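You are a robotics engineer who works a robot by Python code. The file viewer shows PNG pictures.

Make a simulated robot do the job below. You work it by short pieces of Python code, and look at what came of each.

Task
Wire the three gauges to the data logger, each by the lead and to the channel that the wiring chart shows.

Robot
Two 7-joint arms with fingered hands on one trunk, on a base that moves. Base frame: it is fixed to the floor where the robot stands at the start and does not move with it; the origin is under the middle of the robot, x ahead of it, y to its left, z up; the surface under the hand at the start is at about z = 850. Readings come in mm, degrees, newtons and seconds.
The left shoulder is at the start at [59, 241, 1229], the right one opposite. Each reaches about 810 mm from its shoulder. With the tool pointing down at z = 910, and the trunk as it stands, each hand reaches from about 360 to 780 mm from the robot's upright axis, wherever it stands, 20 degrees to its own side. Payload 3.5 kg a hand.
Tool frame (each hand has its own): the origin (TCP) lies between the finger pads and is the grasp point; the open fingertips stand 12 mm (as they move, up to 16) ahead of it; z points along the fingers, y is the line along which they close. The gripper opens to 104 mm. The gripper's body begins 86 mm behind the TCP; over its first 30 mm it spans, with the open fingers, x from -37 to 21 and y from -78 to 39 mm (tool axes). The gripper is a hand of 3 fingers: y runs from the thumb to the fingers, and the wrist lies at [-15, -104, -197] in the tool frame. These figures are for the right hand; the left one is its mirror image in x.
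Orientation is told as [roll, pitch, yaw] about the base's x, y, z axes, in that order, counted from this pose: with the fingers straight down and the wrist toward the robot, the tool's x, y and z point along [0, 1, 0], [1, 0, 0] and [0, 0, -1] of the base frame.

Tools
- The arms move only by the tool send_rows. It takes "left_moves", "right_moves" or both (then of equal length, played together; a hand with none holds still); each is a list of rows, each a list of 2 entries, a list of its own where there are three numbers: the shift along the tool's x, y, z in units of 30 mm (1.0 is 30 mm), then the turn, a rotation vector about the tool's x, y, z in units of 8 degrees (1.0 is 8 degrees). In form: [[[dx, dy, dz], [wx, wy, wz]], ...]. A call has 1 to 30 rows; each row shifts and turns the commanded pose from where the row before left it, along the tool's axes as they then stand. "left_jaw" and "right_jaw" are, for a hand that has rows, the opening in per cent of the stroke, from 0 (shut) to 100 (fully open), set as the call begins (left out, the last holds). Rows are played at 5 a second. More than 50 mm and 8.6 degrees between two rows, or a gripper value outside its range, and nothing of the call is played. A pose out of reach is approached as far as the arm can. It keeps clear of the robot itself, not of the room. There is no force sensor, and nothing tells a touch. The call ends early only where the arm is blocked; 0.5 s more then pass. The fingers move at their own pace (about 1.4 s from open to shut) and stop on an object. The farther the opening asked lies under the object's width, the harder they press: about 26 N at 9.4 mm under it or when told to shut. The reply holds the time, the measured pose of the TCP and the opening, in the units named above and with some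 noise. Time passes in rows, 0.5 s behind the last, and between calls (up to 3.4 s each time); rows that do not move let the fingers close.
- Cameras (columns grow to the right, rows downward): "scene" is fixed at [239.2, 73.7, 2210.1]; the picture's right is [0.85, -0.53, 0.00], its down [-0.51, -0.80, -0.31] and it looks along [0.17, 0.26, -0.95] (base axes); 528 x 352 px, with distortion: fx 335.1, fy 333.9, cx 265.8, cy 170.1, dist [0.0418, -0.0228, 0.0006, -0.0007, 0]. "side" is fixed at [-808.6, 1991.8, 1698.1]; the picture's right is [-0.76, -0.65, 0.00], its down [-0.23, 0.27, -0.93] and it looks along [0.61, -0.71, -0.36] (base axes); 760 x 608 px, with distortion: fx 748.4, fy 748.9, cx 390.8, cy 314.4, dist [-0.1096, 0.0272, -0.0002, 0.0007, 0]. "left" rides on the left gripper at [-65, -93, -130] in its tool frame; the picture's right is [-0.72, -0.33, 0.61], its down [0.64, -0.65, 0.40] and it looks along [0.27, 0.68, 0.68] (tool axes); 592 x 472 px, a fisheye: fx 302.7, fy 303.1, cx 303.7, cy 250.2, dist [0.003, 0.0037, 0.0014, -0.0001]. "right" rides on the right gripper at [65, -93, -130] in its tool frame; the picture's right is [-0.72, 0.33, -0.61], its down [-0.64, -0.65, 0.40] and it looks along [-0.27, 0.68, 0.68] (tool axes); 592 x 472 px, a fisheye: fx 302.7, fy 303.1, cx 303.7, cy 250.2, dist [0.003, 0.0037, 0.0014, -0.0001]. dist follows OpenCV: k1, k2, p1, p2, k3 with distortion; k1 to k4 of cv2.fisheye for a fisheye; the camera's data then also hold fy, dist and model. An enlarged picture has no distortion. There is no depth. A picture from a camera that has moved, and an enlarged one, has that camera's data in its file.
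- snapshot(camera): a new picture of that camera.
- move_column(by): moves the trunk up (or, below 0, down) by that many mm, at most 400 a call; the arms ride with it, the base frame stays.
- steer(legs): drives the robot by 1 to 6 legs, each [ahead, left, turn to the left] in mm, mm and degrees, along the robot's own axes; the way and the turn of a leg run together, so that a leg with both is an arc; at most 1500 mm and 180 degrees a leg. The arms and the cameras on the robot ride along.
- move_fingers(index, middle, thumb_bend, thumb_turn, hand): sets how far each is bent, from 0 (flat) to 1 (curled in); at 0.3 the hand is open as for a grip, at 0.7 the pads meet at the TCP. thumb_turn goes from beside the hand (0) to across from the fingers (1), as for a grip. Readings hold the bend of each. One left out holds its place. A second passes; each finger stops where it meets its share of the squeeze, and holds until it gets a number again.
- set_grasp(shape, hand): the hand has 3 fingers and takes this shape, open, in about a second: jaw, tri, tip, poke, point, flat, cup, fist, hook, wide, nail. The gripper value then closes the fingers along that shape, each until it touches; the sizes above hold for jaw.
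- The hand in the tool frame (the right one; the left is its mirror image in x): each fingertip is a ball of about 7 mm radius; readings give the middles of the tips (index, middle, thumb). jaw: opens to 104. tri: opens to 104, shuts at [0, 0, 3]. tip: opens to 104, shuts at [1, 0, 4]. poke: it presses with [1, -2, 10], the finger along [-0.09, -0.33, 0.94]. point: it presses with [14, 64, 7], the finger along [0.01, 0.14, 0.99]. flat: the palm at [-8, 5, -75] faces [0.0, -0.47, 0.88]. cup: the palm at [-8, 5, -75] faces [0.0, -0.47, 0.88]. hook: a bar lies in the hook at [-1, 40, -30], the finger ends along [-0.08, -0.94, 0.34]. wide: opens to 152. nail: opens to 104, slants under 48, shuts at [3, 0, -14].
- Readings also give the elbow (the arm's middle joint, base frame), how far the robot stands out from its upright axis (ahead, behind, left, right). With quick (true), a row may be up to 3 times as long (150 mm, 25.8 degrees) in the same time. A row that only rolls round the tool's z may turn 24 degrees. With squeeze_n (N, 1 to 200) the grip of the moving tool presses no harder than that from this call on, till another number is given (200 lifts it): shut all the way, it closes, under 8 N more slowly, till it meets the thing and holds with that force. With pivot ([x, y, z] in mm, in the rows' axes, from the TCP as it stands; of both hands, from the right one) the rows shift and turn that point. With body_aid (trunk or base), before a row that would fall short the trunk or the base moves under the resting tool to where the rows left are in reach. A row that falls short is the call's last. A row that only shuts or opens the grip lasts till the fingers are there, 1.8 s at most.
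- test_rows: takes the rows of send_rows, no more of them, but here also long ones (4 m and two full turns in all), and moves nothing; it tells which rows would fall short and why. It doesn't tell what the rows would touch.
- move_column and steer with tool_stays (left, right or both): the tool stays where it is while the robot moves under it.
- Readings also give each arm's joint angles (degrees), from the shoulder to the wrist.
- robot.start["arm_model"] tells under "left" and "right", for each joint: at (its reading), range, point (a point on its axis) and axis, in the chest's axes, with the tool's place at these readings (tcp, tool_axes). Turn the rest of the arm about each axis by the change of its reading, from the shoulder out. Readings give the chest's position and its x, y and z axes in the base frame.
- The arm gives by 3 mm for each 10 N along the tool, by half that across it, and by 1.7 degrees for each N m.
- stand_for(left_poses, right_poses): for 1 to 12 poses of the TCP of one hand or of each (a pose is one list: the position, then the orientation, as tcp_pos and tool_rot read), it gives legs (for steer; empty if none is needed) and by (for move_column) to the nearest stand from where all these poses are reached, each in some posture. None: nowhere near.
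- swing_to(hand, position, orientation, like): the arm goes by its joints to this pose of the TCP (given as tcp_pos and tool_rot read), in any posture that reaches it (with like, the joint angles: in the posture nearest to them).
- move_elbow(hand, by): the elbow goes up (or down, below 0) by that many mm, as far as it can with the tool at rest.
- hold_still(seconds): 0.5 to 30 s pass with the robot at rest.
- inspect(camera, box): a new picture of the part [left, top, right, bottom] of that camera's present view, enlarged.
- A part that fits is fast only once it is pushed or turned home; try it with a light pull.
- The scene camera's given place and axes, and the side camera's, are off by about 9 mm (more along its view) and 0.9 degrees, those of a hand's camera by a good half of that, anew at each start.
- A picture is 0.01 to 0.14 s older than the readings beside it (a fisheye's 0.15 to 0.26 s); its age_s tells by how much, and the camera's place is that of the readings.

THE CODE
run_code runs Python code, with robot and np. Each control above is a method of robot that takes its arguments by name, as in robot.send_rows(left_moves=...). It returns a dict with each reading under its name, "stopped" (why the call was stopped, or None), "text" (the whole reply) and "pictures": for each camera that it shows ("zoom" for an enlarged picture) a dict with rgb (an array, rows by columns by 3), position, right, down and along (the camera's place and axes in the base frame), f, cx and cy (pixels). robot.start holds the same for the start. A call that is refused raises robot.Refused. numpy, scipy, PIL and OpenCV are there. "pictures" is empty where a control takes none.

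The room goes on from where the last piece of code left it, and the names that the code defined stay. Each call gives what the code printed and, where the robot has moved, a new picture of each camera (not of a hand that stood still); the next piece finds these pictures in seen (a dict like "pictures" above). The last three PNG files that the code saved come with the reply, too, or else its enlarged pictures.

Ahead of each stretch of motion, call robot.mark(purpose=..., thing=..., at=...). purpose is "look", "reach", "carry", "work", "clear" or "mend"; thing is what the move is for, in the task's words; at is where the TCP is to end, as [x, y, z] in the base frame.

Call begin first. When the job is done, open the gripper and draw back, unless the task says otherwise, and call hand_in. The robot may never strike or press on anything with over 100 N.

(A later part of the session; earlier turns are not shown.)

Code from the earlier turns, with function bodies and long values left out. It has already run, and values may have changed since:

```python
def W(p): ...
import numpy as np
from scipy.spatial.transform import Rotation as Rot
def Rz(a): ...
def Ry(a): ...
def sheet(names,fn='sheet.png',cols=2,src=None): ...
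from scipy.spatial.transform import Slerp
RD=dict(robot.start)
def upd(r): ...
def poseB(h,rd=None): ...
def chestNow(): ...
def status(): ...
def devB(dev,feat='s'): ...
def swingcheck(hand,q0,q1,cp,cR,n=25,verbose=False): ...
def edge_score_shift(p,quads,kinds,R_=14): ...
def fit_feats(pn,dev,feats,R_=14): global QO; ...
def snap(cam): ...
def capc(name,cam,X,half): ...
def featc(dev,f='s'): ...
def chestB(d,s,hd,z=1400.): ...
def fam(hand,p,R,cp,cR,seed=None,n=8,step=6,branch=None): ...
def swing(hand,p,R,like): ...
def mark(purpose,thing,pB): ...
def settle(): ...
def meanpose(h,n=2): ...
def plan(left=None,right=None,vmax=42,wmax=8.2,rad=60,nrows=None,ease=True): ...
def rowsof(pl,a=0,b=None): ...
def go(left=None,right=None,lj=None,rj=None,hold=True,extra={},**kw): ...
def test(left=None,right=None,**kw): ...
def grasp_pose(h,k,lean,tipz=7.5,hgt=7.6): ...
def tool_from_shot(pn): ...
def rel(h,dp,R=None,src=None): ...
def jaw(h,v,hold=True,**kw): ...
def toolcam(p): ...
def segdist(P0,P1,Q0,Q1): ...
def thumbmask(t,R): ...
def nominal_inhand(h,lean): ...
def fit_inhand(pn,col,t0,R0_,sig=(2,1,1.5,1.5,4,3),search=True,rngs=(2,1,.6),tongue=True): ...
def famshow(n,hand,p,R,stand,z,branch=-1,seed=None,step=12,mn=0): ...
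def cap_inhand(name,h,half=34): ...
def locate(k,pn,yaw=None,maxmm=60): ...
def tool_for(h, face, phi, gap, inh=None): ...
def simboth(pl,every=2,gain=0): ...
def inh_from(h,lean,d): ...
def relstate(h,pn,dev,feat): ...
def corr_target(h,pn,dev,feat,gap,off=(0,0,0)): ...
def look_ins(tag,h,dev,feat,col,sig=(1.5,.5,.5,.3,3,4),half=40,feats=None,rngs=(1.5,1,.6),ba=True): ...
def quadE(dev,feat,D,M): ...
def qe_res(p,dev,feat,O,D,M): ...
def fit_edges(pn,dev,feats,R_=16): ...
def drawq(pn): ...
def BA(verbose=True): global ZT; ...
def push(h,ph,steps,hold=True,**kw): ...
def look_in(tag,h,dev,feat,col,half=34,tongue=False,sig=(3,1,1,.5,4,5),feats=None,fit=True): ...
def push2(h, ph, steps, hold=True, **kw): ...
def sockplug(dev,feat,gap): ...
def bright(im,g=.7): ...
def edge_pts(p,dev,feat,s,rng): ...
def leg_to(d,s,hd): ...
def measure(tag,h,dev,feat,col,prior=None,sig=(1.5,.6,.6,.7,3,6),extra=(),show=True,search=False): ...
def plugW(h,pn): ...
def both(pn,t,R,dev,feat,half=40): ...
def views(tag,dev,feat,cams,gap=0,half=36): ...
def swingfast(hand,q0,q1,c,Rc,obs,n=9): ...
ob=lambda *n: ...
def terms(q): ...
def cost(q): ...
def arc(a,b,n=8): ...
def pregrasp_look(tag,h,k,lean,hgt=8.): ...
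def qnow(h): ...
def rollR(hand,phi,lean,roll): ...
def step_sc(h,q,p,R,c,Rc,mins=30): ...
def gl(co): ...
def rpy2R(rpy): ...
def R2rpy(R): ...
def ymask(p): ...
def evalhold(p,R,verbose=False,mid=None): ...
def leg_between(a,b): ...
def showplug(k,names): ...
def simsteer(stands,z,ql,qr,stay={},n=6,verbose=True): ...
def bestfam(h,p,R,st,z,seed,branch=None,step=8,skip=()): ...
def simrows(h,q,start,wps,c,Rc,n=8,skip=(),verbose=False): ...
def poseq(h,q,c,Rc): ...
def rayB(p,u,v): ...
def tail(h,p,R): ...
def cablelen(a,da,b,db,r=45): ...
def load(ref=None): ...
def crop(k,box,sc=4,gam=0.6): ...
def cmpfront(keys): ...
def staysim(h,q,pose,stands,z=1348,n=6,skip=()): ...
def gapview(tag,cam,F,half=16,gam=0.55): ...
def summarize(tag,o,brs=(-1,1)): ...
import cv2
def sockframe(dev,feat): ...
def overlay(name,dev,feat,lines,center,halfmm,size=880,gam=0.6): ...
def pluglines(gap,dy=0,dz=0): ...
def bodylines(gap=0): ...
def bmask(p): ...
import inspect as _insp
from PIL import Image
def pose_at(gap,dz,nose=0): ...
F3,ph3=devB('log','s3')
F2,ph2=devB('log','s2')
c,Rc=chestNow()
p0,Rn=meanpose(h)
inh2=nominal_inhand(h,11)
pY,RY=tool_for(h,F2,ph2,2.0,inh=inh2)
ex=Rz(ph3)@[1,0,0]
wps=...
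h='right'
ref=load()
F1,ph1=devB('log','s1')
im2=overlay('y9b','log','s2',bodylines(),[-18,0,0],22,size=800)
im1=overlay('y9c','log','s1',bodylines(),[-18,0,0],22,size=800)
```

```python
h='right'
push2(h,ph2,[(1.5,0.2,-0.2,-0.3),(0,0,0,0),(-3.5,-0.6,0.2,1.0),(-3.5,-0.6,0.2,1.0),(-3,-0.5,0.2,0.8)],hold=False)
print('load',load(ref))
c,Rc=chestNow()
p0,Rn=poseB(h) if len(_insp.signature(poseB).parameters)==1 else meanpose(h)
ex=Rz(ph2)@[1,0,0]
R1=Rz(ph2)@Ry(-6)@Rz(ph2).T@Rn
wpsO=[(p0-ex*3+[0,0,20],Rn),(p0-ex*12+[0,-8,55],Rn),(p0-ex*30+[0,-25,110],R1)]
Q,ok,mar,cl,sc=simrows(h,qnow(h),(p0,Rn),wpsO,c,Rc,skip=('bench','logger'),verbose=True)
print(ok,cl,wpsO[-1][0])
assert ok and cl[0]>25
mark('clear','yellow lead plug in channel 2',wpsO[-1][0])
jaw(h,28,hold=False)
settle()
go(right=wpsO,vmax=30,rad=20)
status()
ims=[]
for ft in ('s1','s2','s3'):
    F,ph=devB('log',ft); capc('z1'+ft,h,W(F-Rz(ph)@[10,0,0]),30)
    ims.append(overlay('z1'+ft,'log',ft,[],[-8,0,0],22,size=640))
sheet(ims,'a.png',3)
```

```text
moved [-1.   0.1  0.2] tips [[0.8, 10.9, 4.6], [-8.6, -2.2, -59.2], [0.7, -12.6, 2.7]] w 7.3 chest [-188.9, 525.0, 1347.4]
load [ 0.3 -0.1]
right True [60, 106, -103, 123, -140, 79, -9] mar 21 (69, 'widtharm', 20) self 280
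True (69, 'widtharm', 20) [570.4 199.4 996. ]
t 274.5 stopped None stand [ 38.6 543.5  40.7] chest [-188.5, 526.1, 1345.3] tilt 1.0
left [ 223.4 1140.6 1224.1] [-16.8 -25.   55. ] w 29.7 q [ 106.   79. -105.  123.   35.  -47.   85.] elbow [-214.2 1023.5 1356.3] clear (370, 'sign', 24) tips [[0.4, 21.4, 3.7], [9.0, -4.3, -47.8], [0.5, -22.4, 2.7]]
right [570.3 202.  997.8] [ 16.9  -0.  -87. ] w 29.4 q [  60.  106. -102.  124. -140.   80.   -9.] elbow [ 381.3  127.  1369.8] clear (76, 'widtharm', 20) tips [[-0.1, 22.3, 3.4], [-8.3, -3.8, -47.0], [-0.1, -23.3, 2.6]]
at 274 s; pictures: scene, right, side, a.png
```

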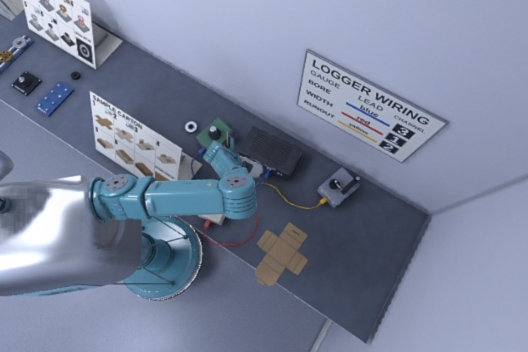

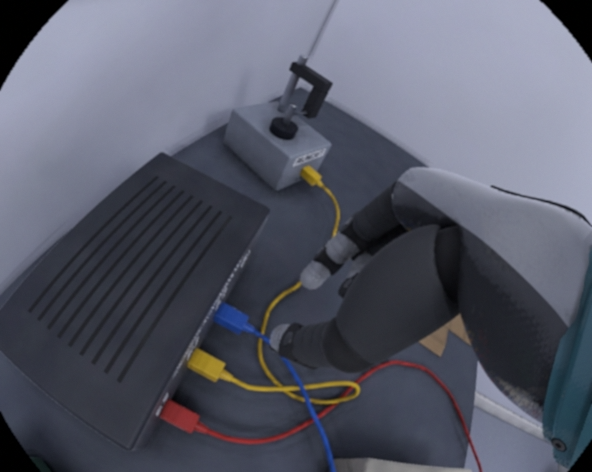

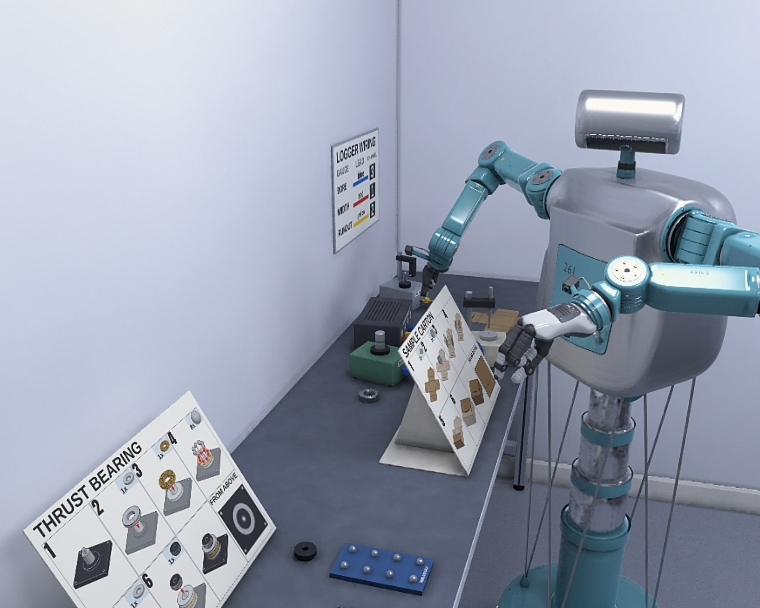

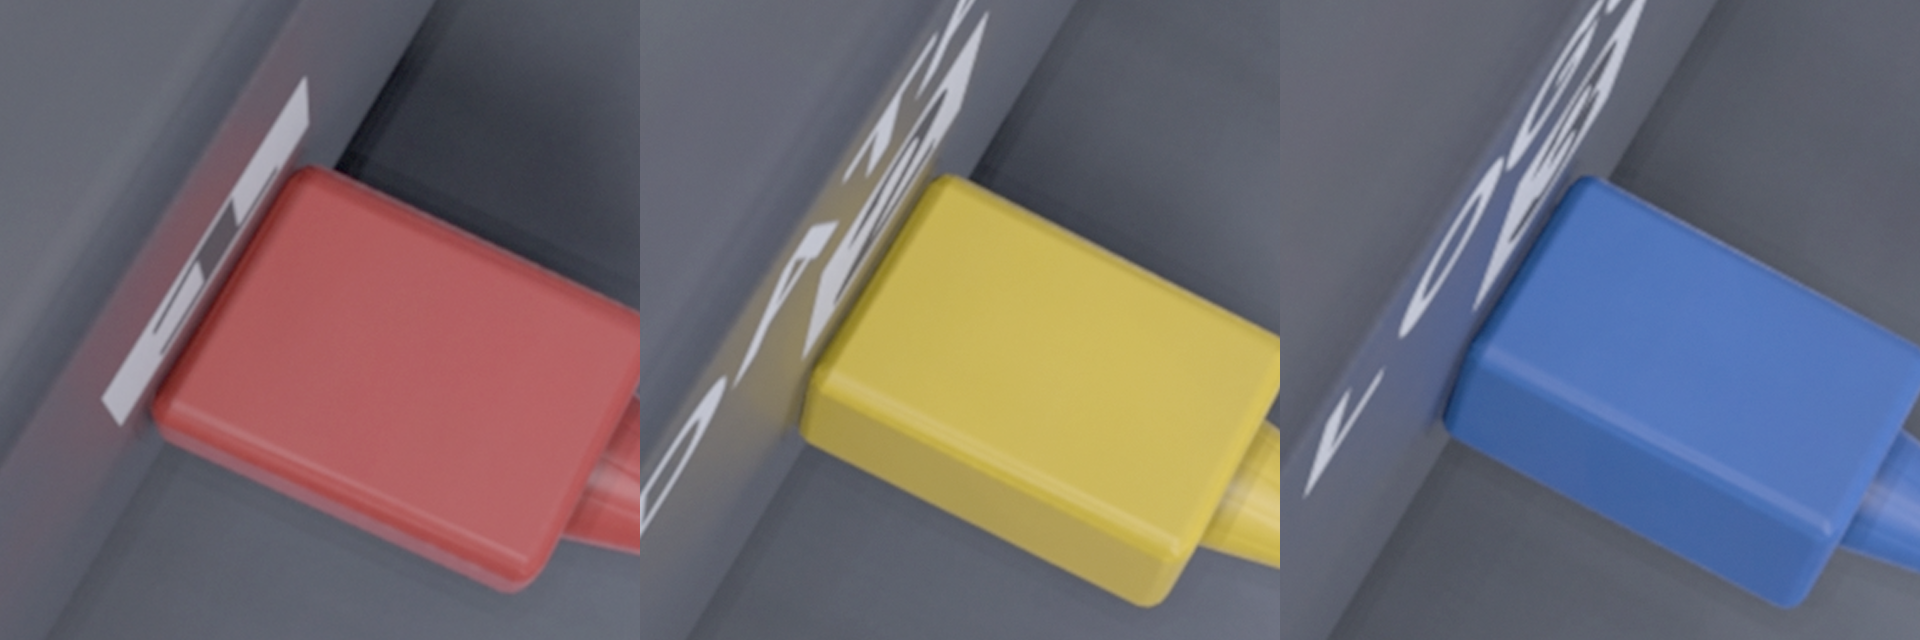

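```python
h='right'
ims=[overlay('z1'+ft,'log',ft,bodylines(),[-12,0,0],22,size=640) for ft in ('s1','s2','s3')]
F,ph=devB('run','s'); capc('z1run',h,W(F-Rz(ph)@[10,0,0]),45)
ims.append(overlay('z1run','run','s',bodylines(),[-10,0,0],30,size=640))
for dv,cam in (('bore','scene'),('width','scene')):
    F,ph=devB(dv,'s'); capc('z1'+dv,cam,W(F-Rz(ph)@[10,0,0]),80)
    ims.append(overlay('z1'+dv,dv,'s',bodylines(),[-10,0,0],60,size=640))
sheet(ims,'a.png',3)
r=robot.inspect(camera='scene',box=[150,30,460,290]); Image.fromarray(r['pictures']['zoom']['rgb']).save('b.png')
r=robot.snapshot(camera='left'); Image.fromarray(r['pictures']['left']['rgb']).save('c.png')
```

```text
at 274 s; pictures: a.png, b.png, c.png
```

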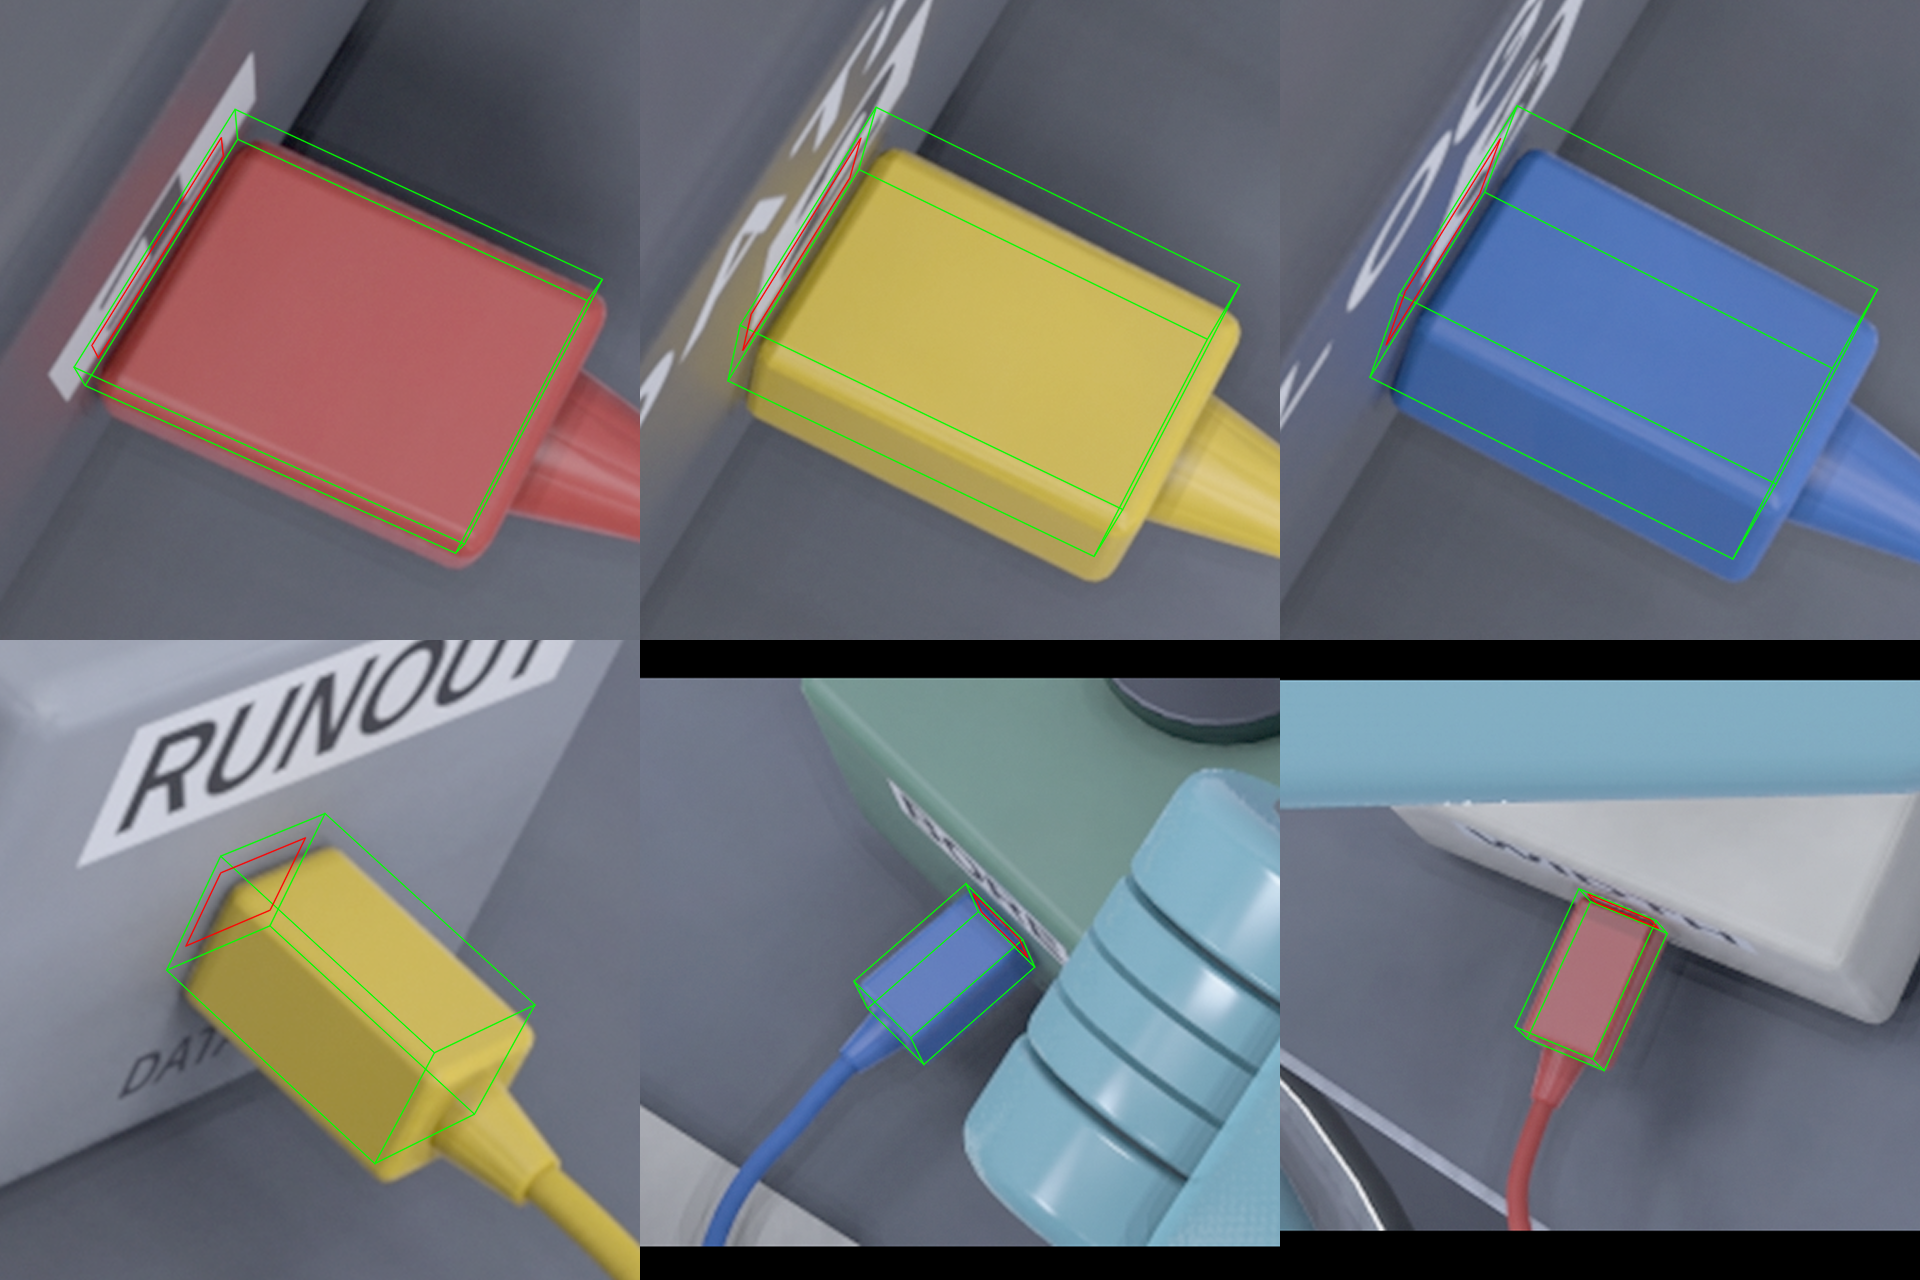

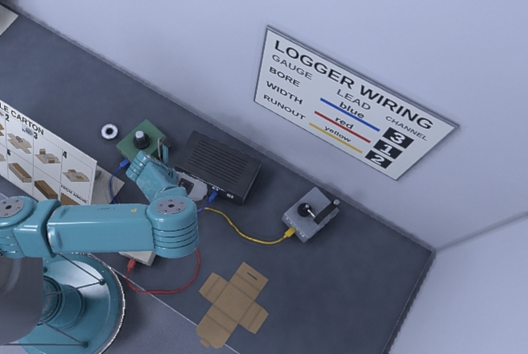

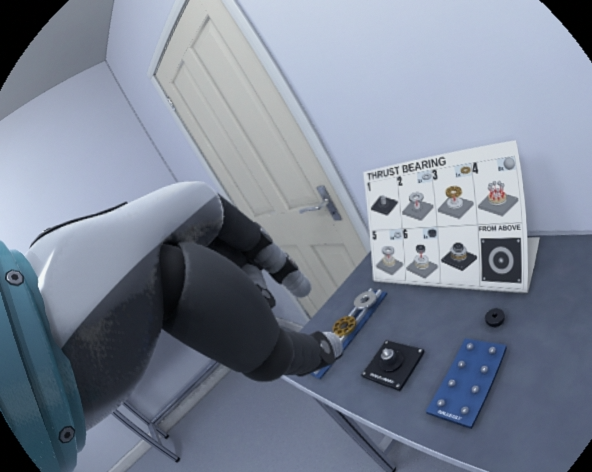

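```python
h='right'
c,Rc=chestNow(); p0,Rn=meanpose(h)
R2=Rz(-8)@Rz(ph2)@Ry(-10)@Rz(ph2).T@Rn
best=None
for tgt in ([540,110,1110],[530,90,1100],[550,120,1090]):
    w=[(p0+[-3,-15,50],Rn),(np.array(tgt,float),R2)]
    Q,ok,mar,cl,sc=simrows(h,qnow(h),(p0,Rn),w,c,Rc,verbose=True)
    if ok and mar>10 and cl[0]>50 and best is None: best=w
assert best is not None
mark('clear','hands clear of the wired logger',best[-1][0])
pl,Rl=meanpose('left')
pl_=plan(None,best,vmax=32,rad=30); args=rowsof(pl_)
n=len(args['right_moves'])
r=upd(robot.send_rows(right_moves=args['right_moves'],left_moves=[[[0,0,0],[0,0,0]]]*n,left_jaw=100,right_jaw=100))
print(r['stopped']); settle(); status()
r=robot.inspect(camera='scene',box=[170,110,380,260]); Image.fromarray(r['pictures']['zoom']['rgb']).resize((1056,752)).save('b.png')
ims=[]
for ft in ('s1','s2','s3'):
    F,ph=devB('log',ft); capc('z2'+ft,h,W(F-Rz(ph)@[10,0,0]),40)
    ims.append(overlay('z2'+ft,'log',ft,[],[-8,0,0],30,size=600))
sheet(ims,'a.png',3)
```

```text
right True [63, 135, -96, 133, -139, 74, -17] mar 11 (81, 'widtharm', 21) self 229
right True [63, 137, -100, 132, -141, 69, -17] mar 10 (81, 'widtharm', 21) self 223
right True [63, 130, -99, 132, -141, 75, -13] mar 12 (81, 'widtharm', 21) self 242
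None
t 276.8 stopped None stand [ 38.6 543.5  40.7] chest [-189.6, 524.4, 1346.5] tilt 1.0
left [ 223.4 1140.6 1224.1] [-16.8 -25.   55. ] w 96.6 q [ 106.   79. -105.  123.   35.  -47.   85.] elbow [-213.9 1025.1 1357.7] clear (372, 'sign', 24) tips [[-0.5, 57.2, 2.7], [9.0, -4.3, -47.8], [-0.1, -58.9, 1.5]]
right [ 537.6  108.6 1108.3] [ 26.6   0.3 -95. ] w 98.1 q [  62.  135.  -96.  133. -139.   74.  -16.] elbow [ 250.6   99.4 1439.9] clear (175, 'widtharm', 21) tips [[0.0, 58.1, 2.0], [-9.4, -3.6, -46.6], [0.7, -58.8, 2.1]]
Traceback (most recent call last):
  File "code215", line 19, in <module>
    F,ph=devB('log',ft); capc('z2'+ft,h,W(F-Rz(ph)@[10,0,0]),40)
                         ~~~~^^^^^^^^^^^^^^^^^^^^^^^^^^^^^^^^^^^
  File "code23", line 29, in capc
    p=corr(snap(cam)); z=cap(name,cam,X,half,p); return z
                         ~~~^^^^^^^^^^^^^^^^^^^
  File "code14", line 8, in cap
    z=zoom(cam,np.round(b)); z['cam']=cam; PIC[name]=z; return z
  File "code2", line 46, in zoom
    return robot.inspect(camera=cam,box=[int(b) for b in box])['pictures']['zoom']
           ~~~~~~~~~~~~~^^^^^^^^^^^^^^^^^^^^^^^^^^^^^^^^^^^^^^
Refused: 475 is not a number from 0 to 472
at 277 s; pictures: scene, right, left, side, b.png
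```

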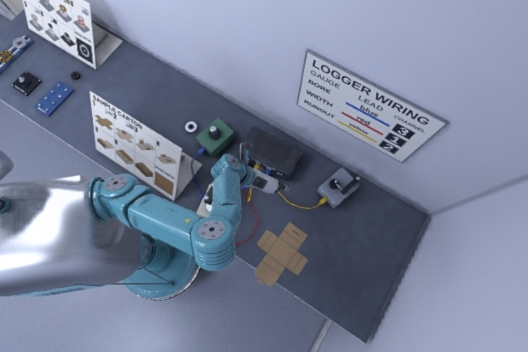

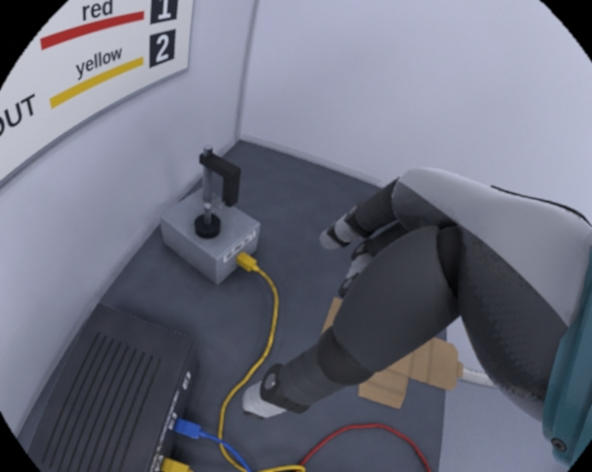

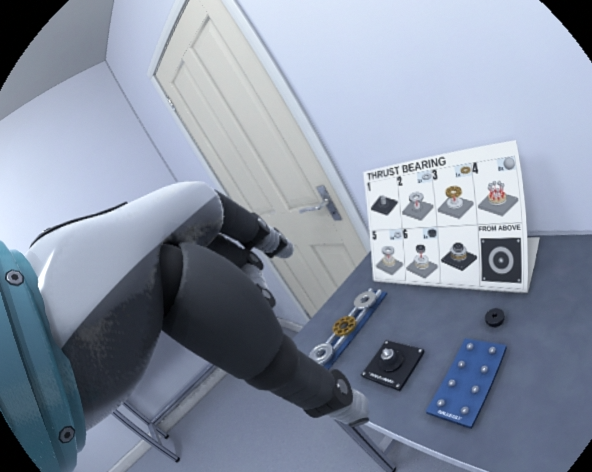

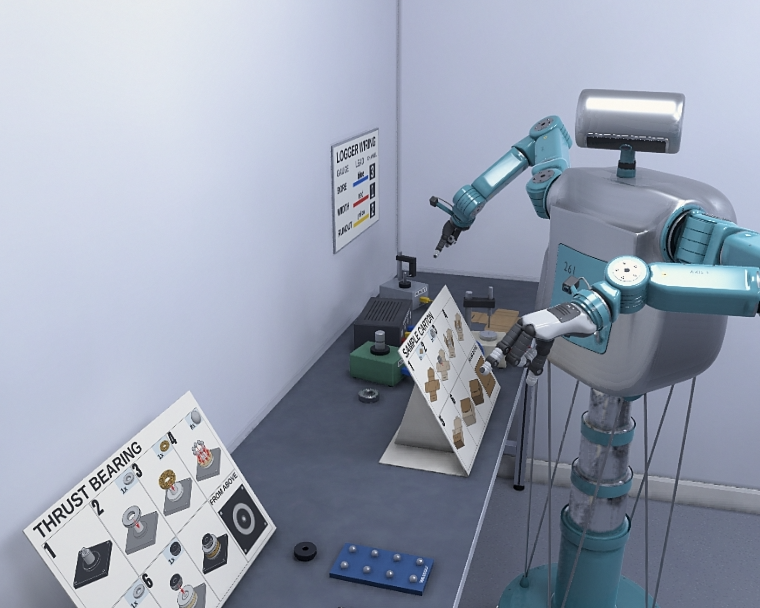

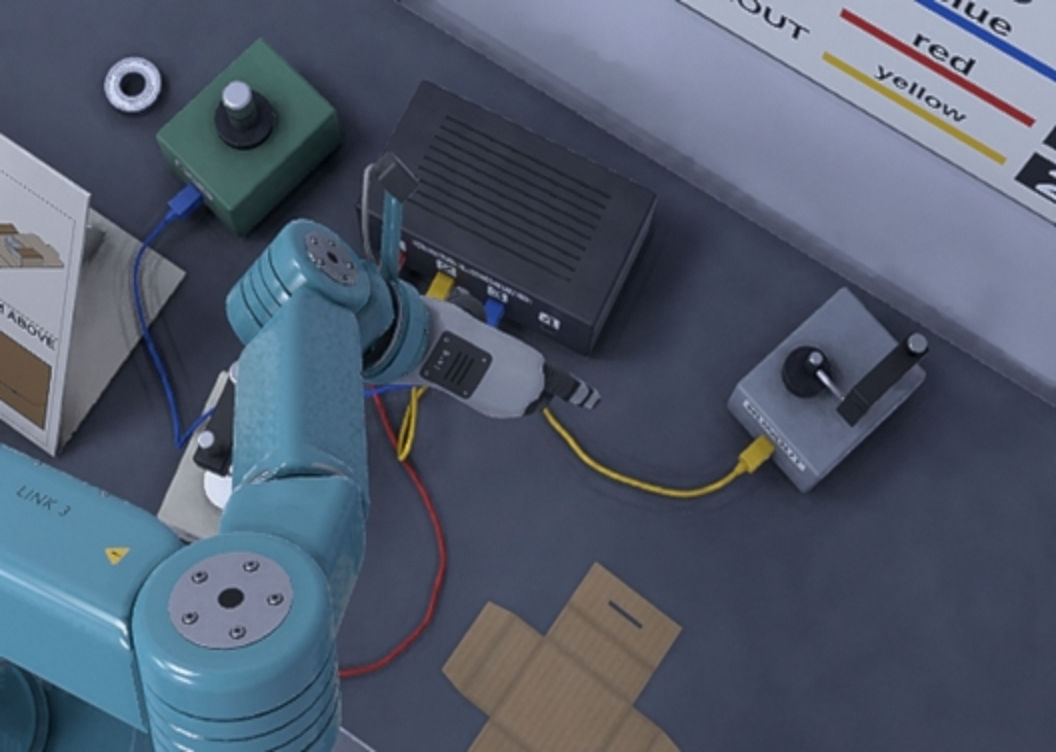

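```python
ims=[]
for cam in ('scene','side'):
    a=robot.start['pictures'][cam]['rgb']; b=robot.snapshot(camera=cam)['pictures'][cam]['rgb']
    if cam=='side': a=a[200:,:600]; b=b[200:,:600]
    d=np.clip(np.abs(a.astype(int)-b.astype(int))*3,0,255).astype(np.uint8)
    im=np.concatenate([a,b,d],1); k=1900/im.shape[1]
    ims.append(cv2.resize(im,(1900,int(im.shape[0]*k)),interpolation=cv2.INTER_CUBIC))
Image.fromarray(np.concatenate(ims,0)).save('a.png')
```

```text
at 279 s; pictures: a.png
```

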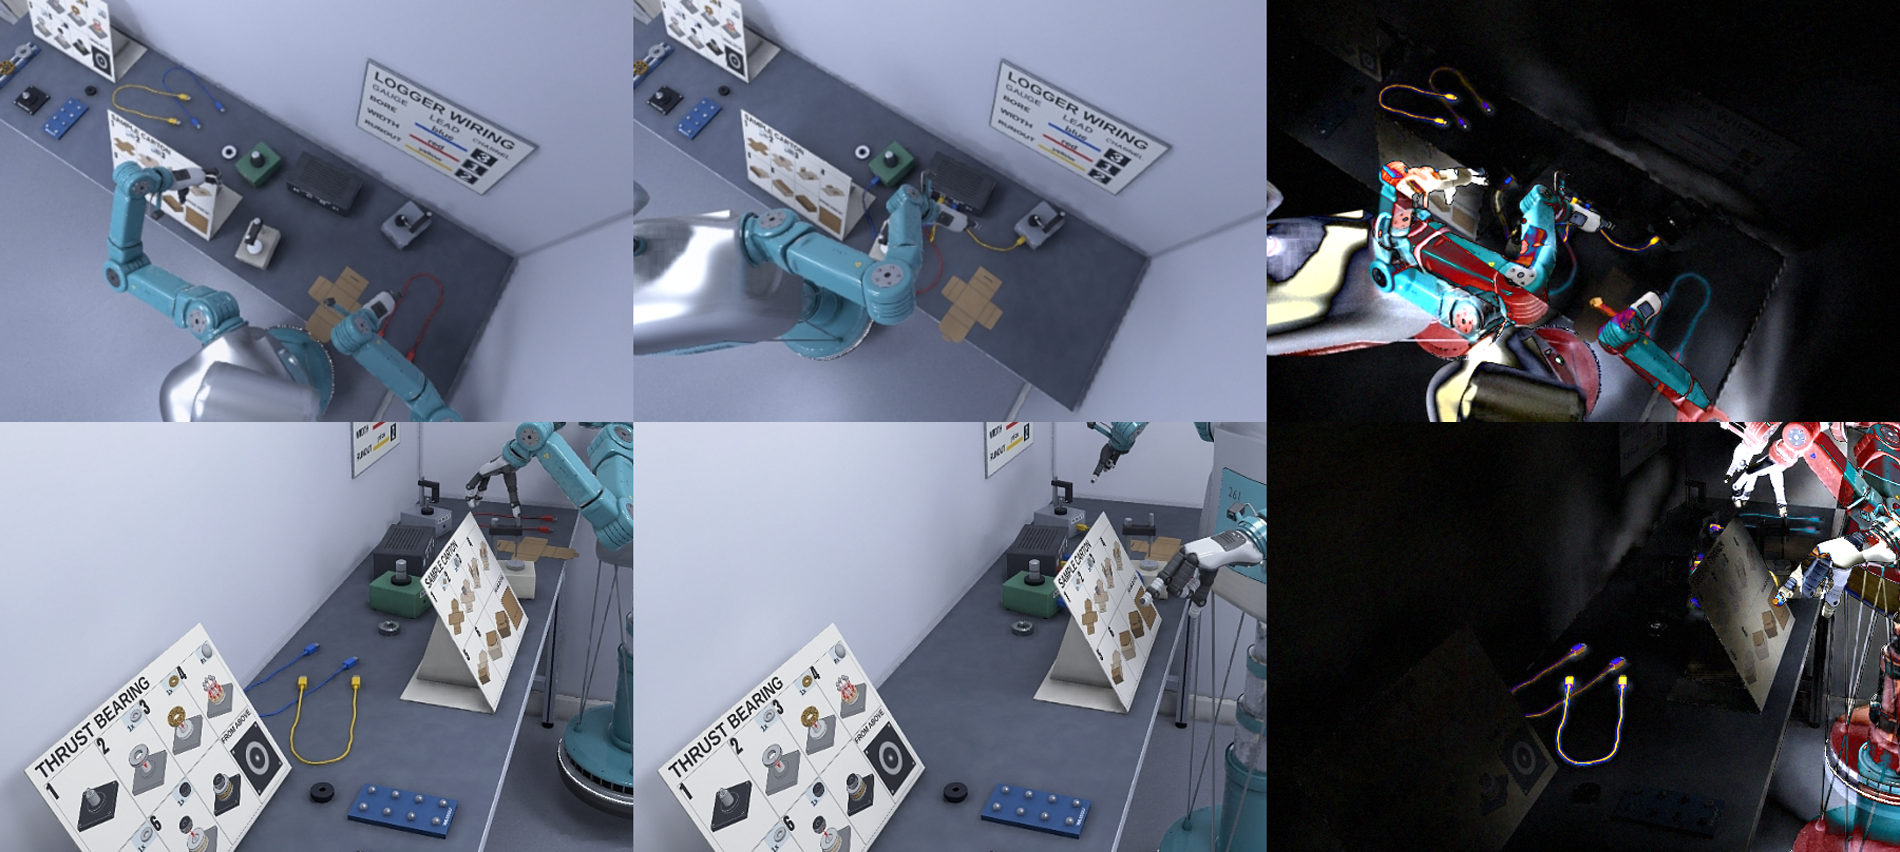

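Request:
hand_in()

```text
Handed in.
```

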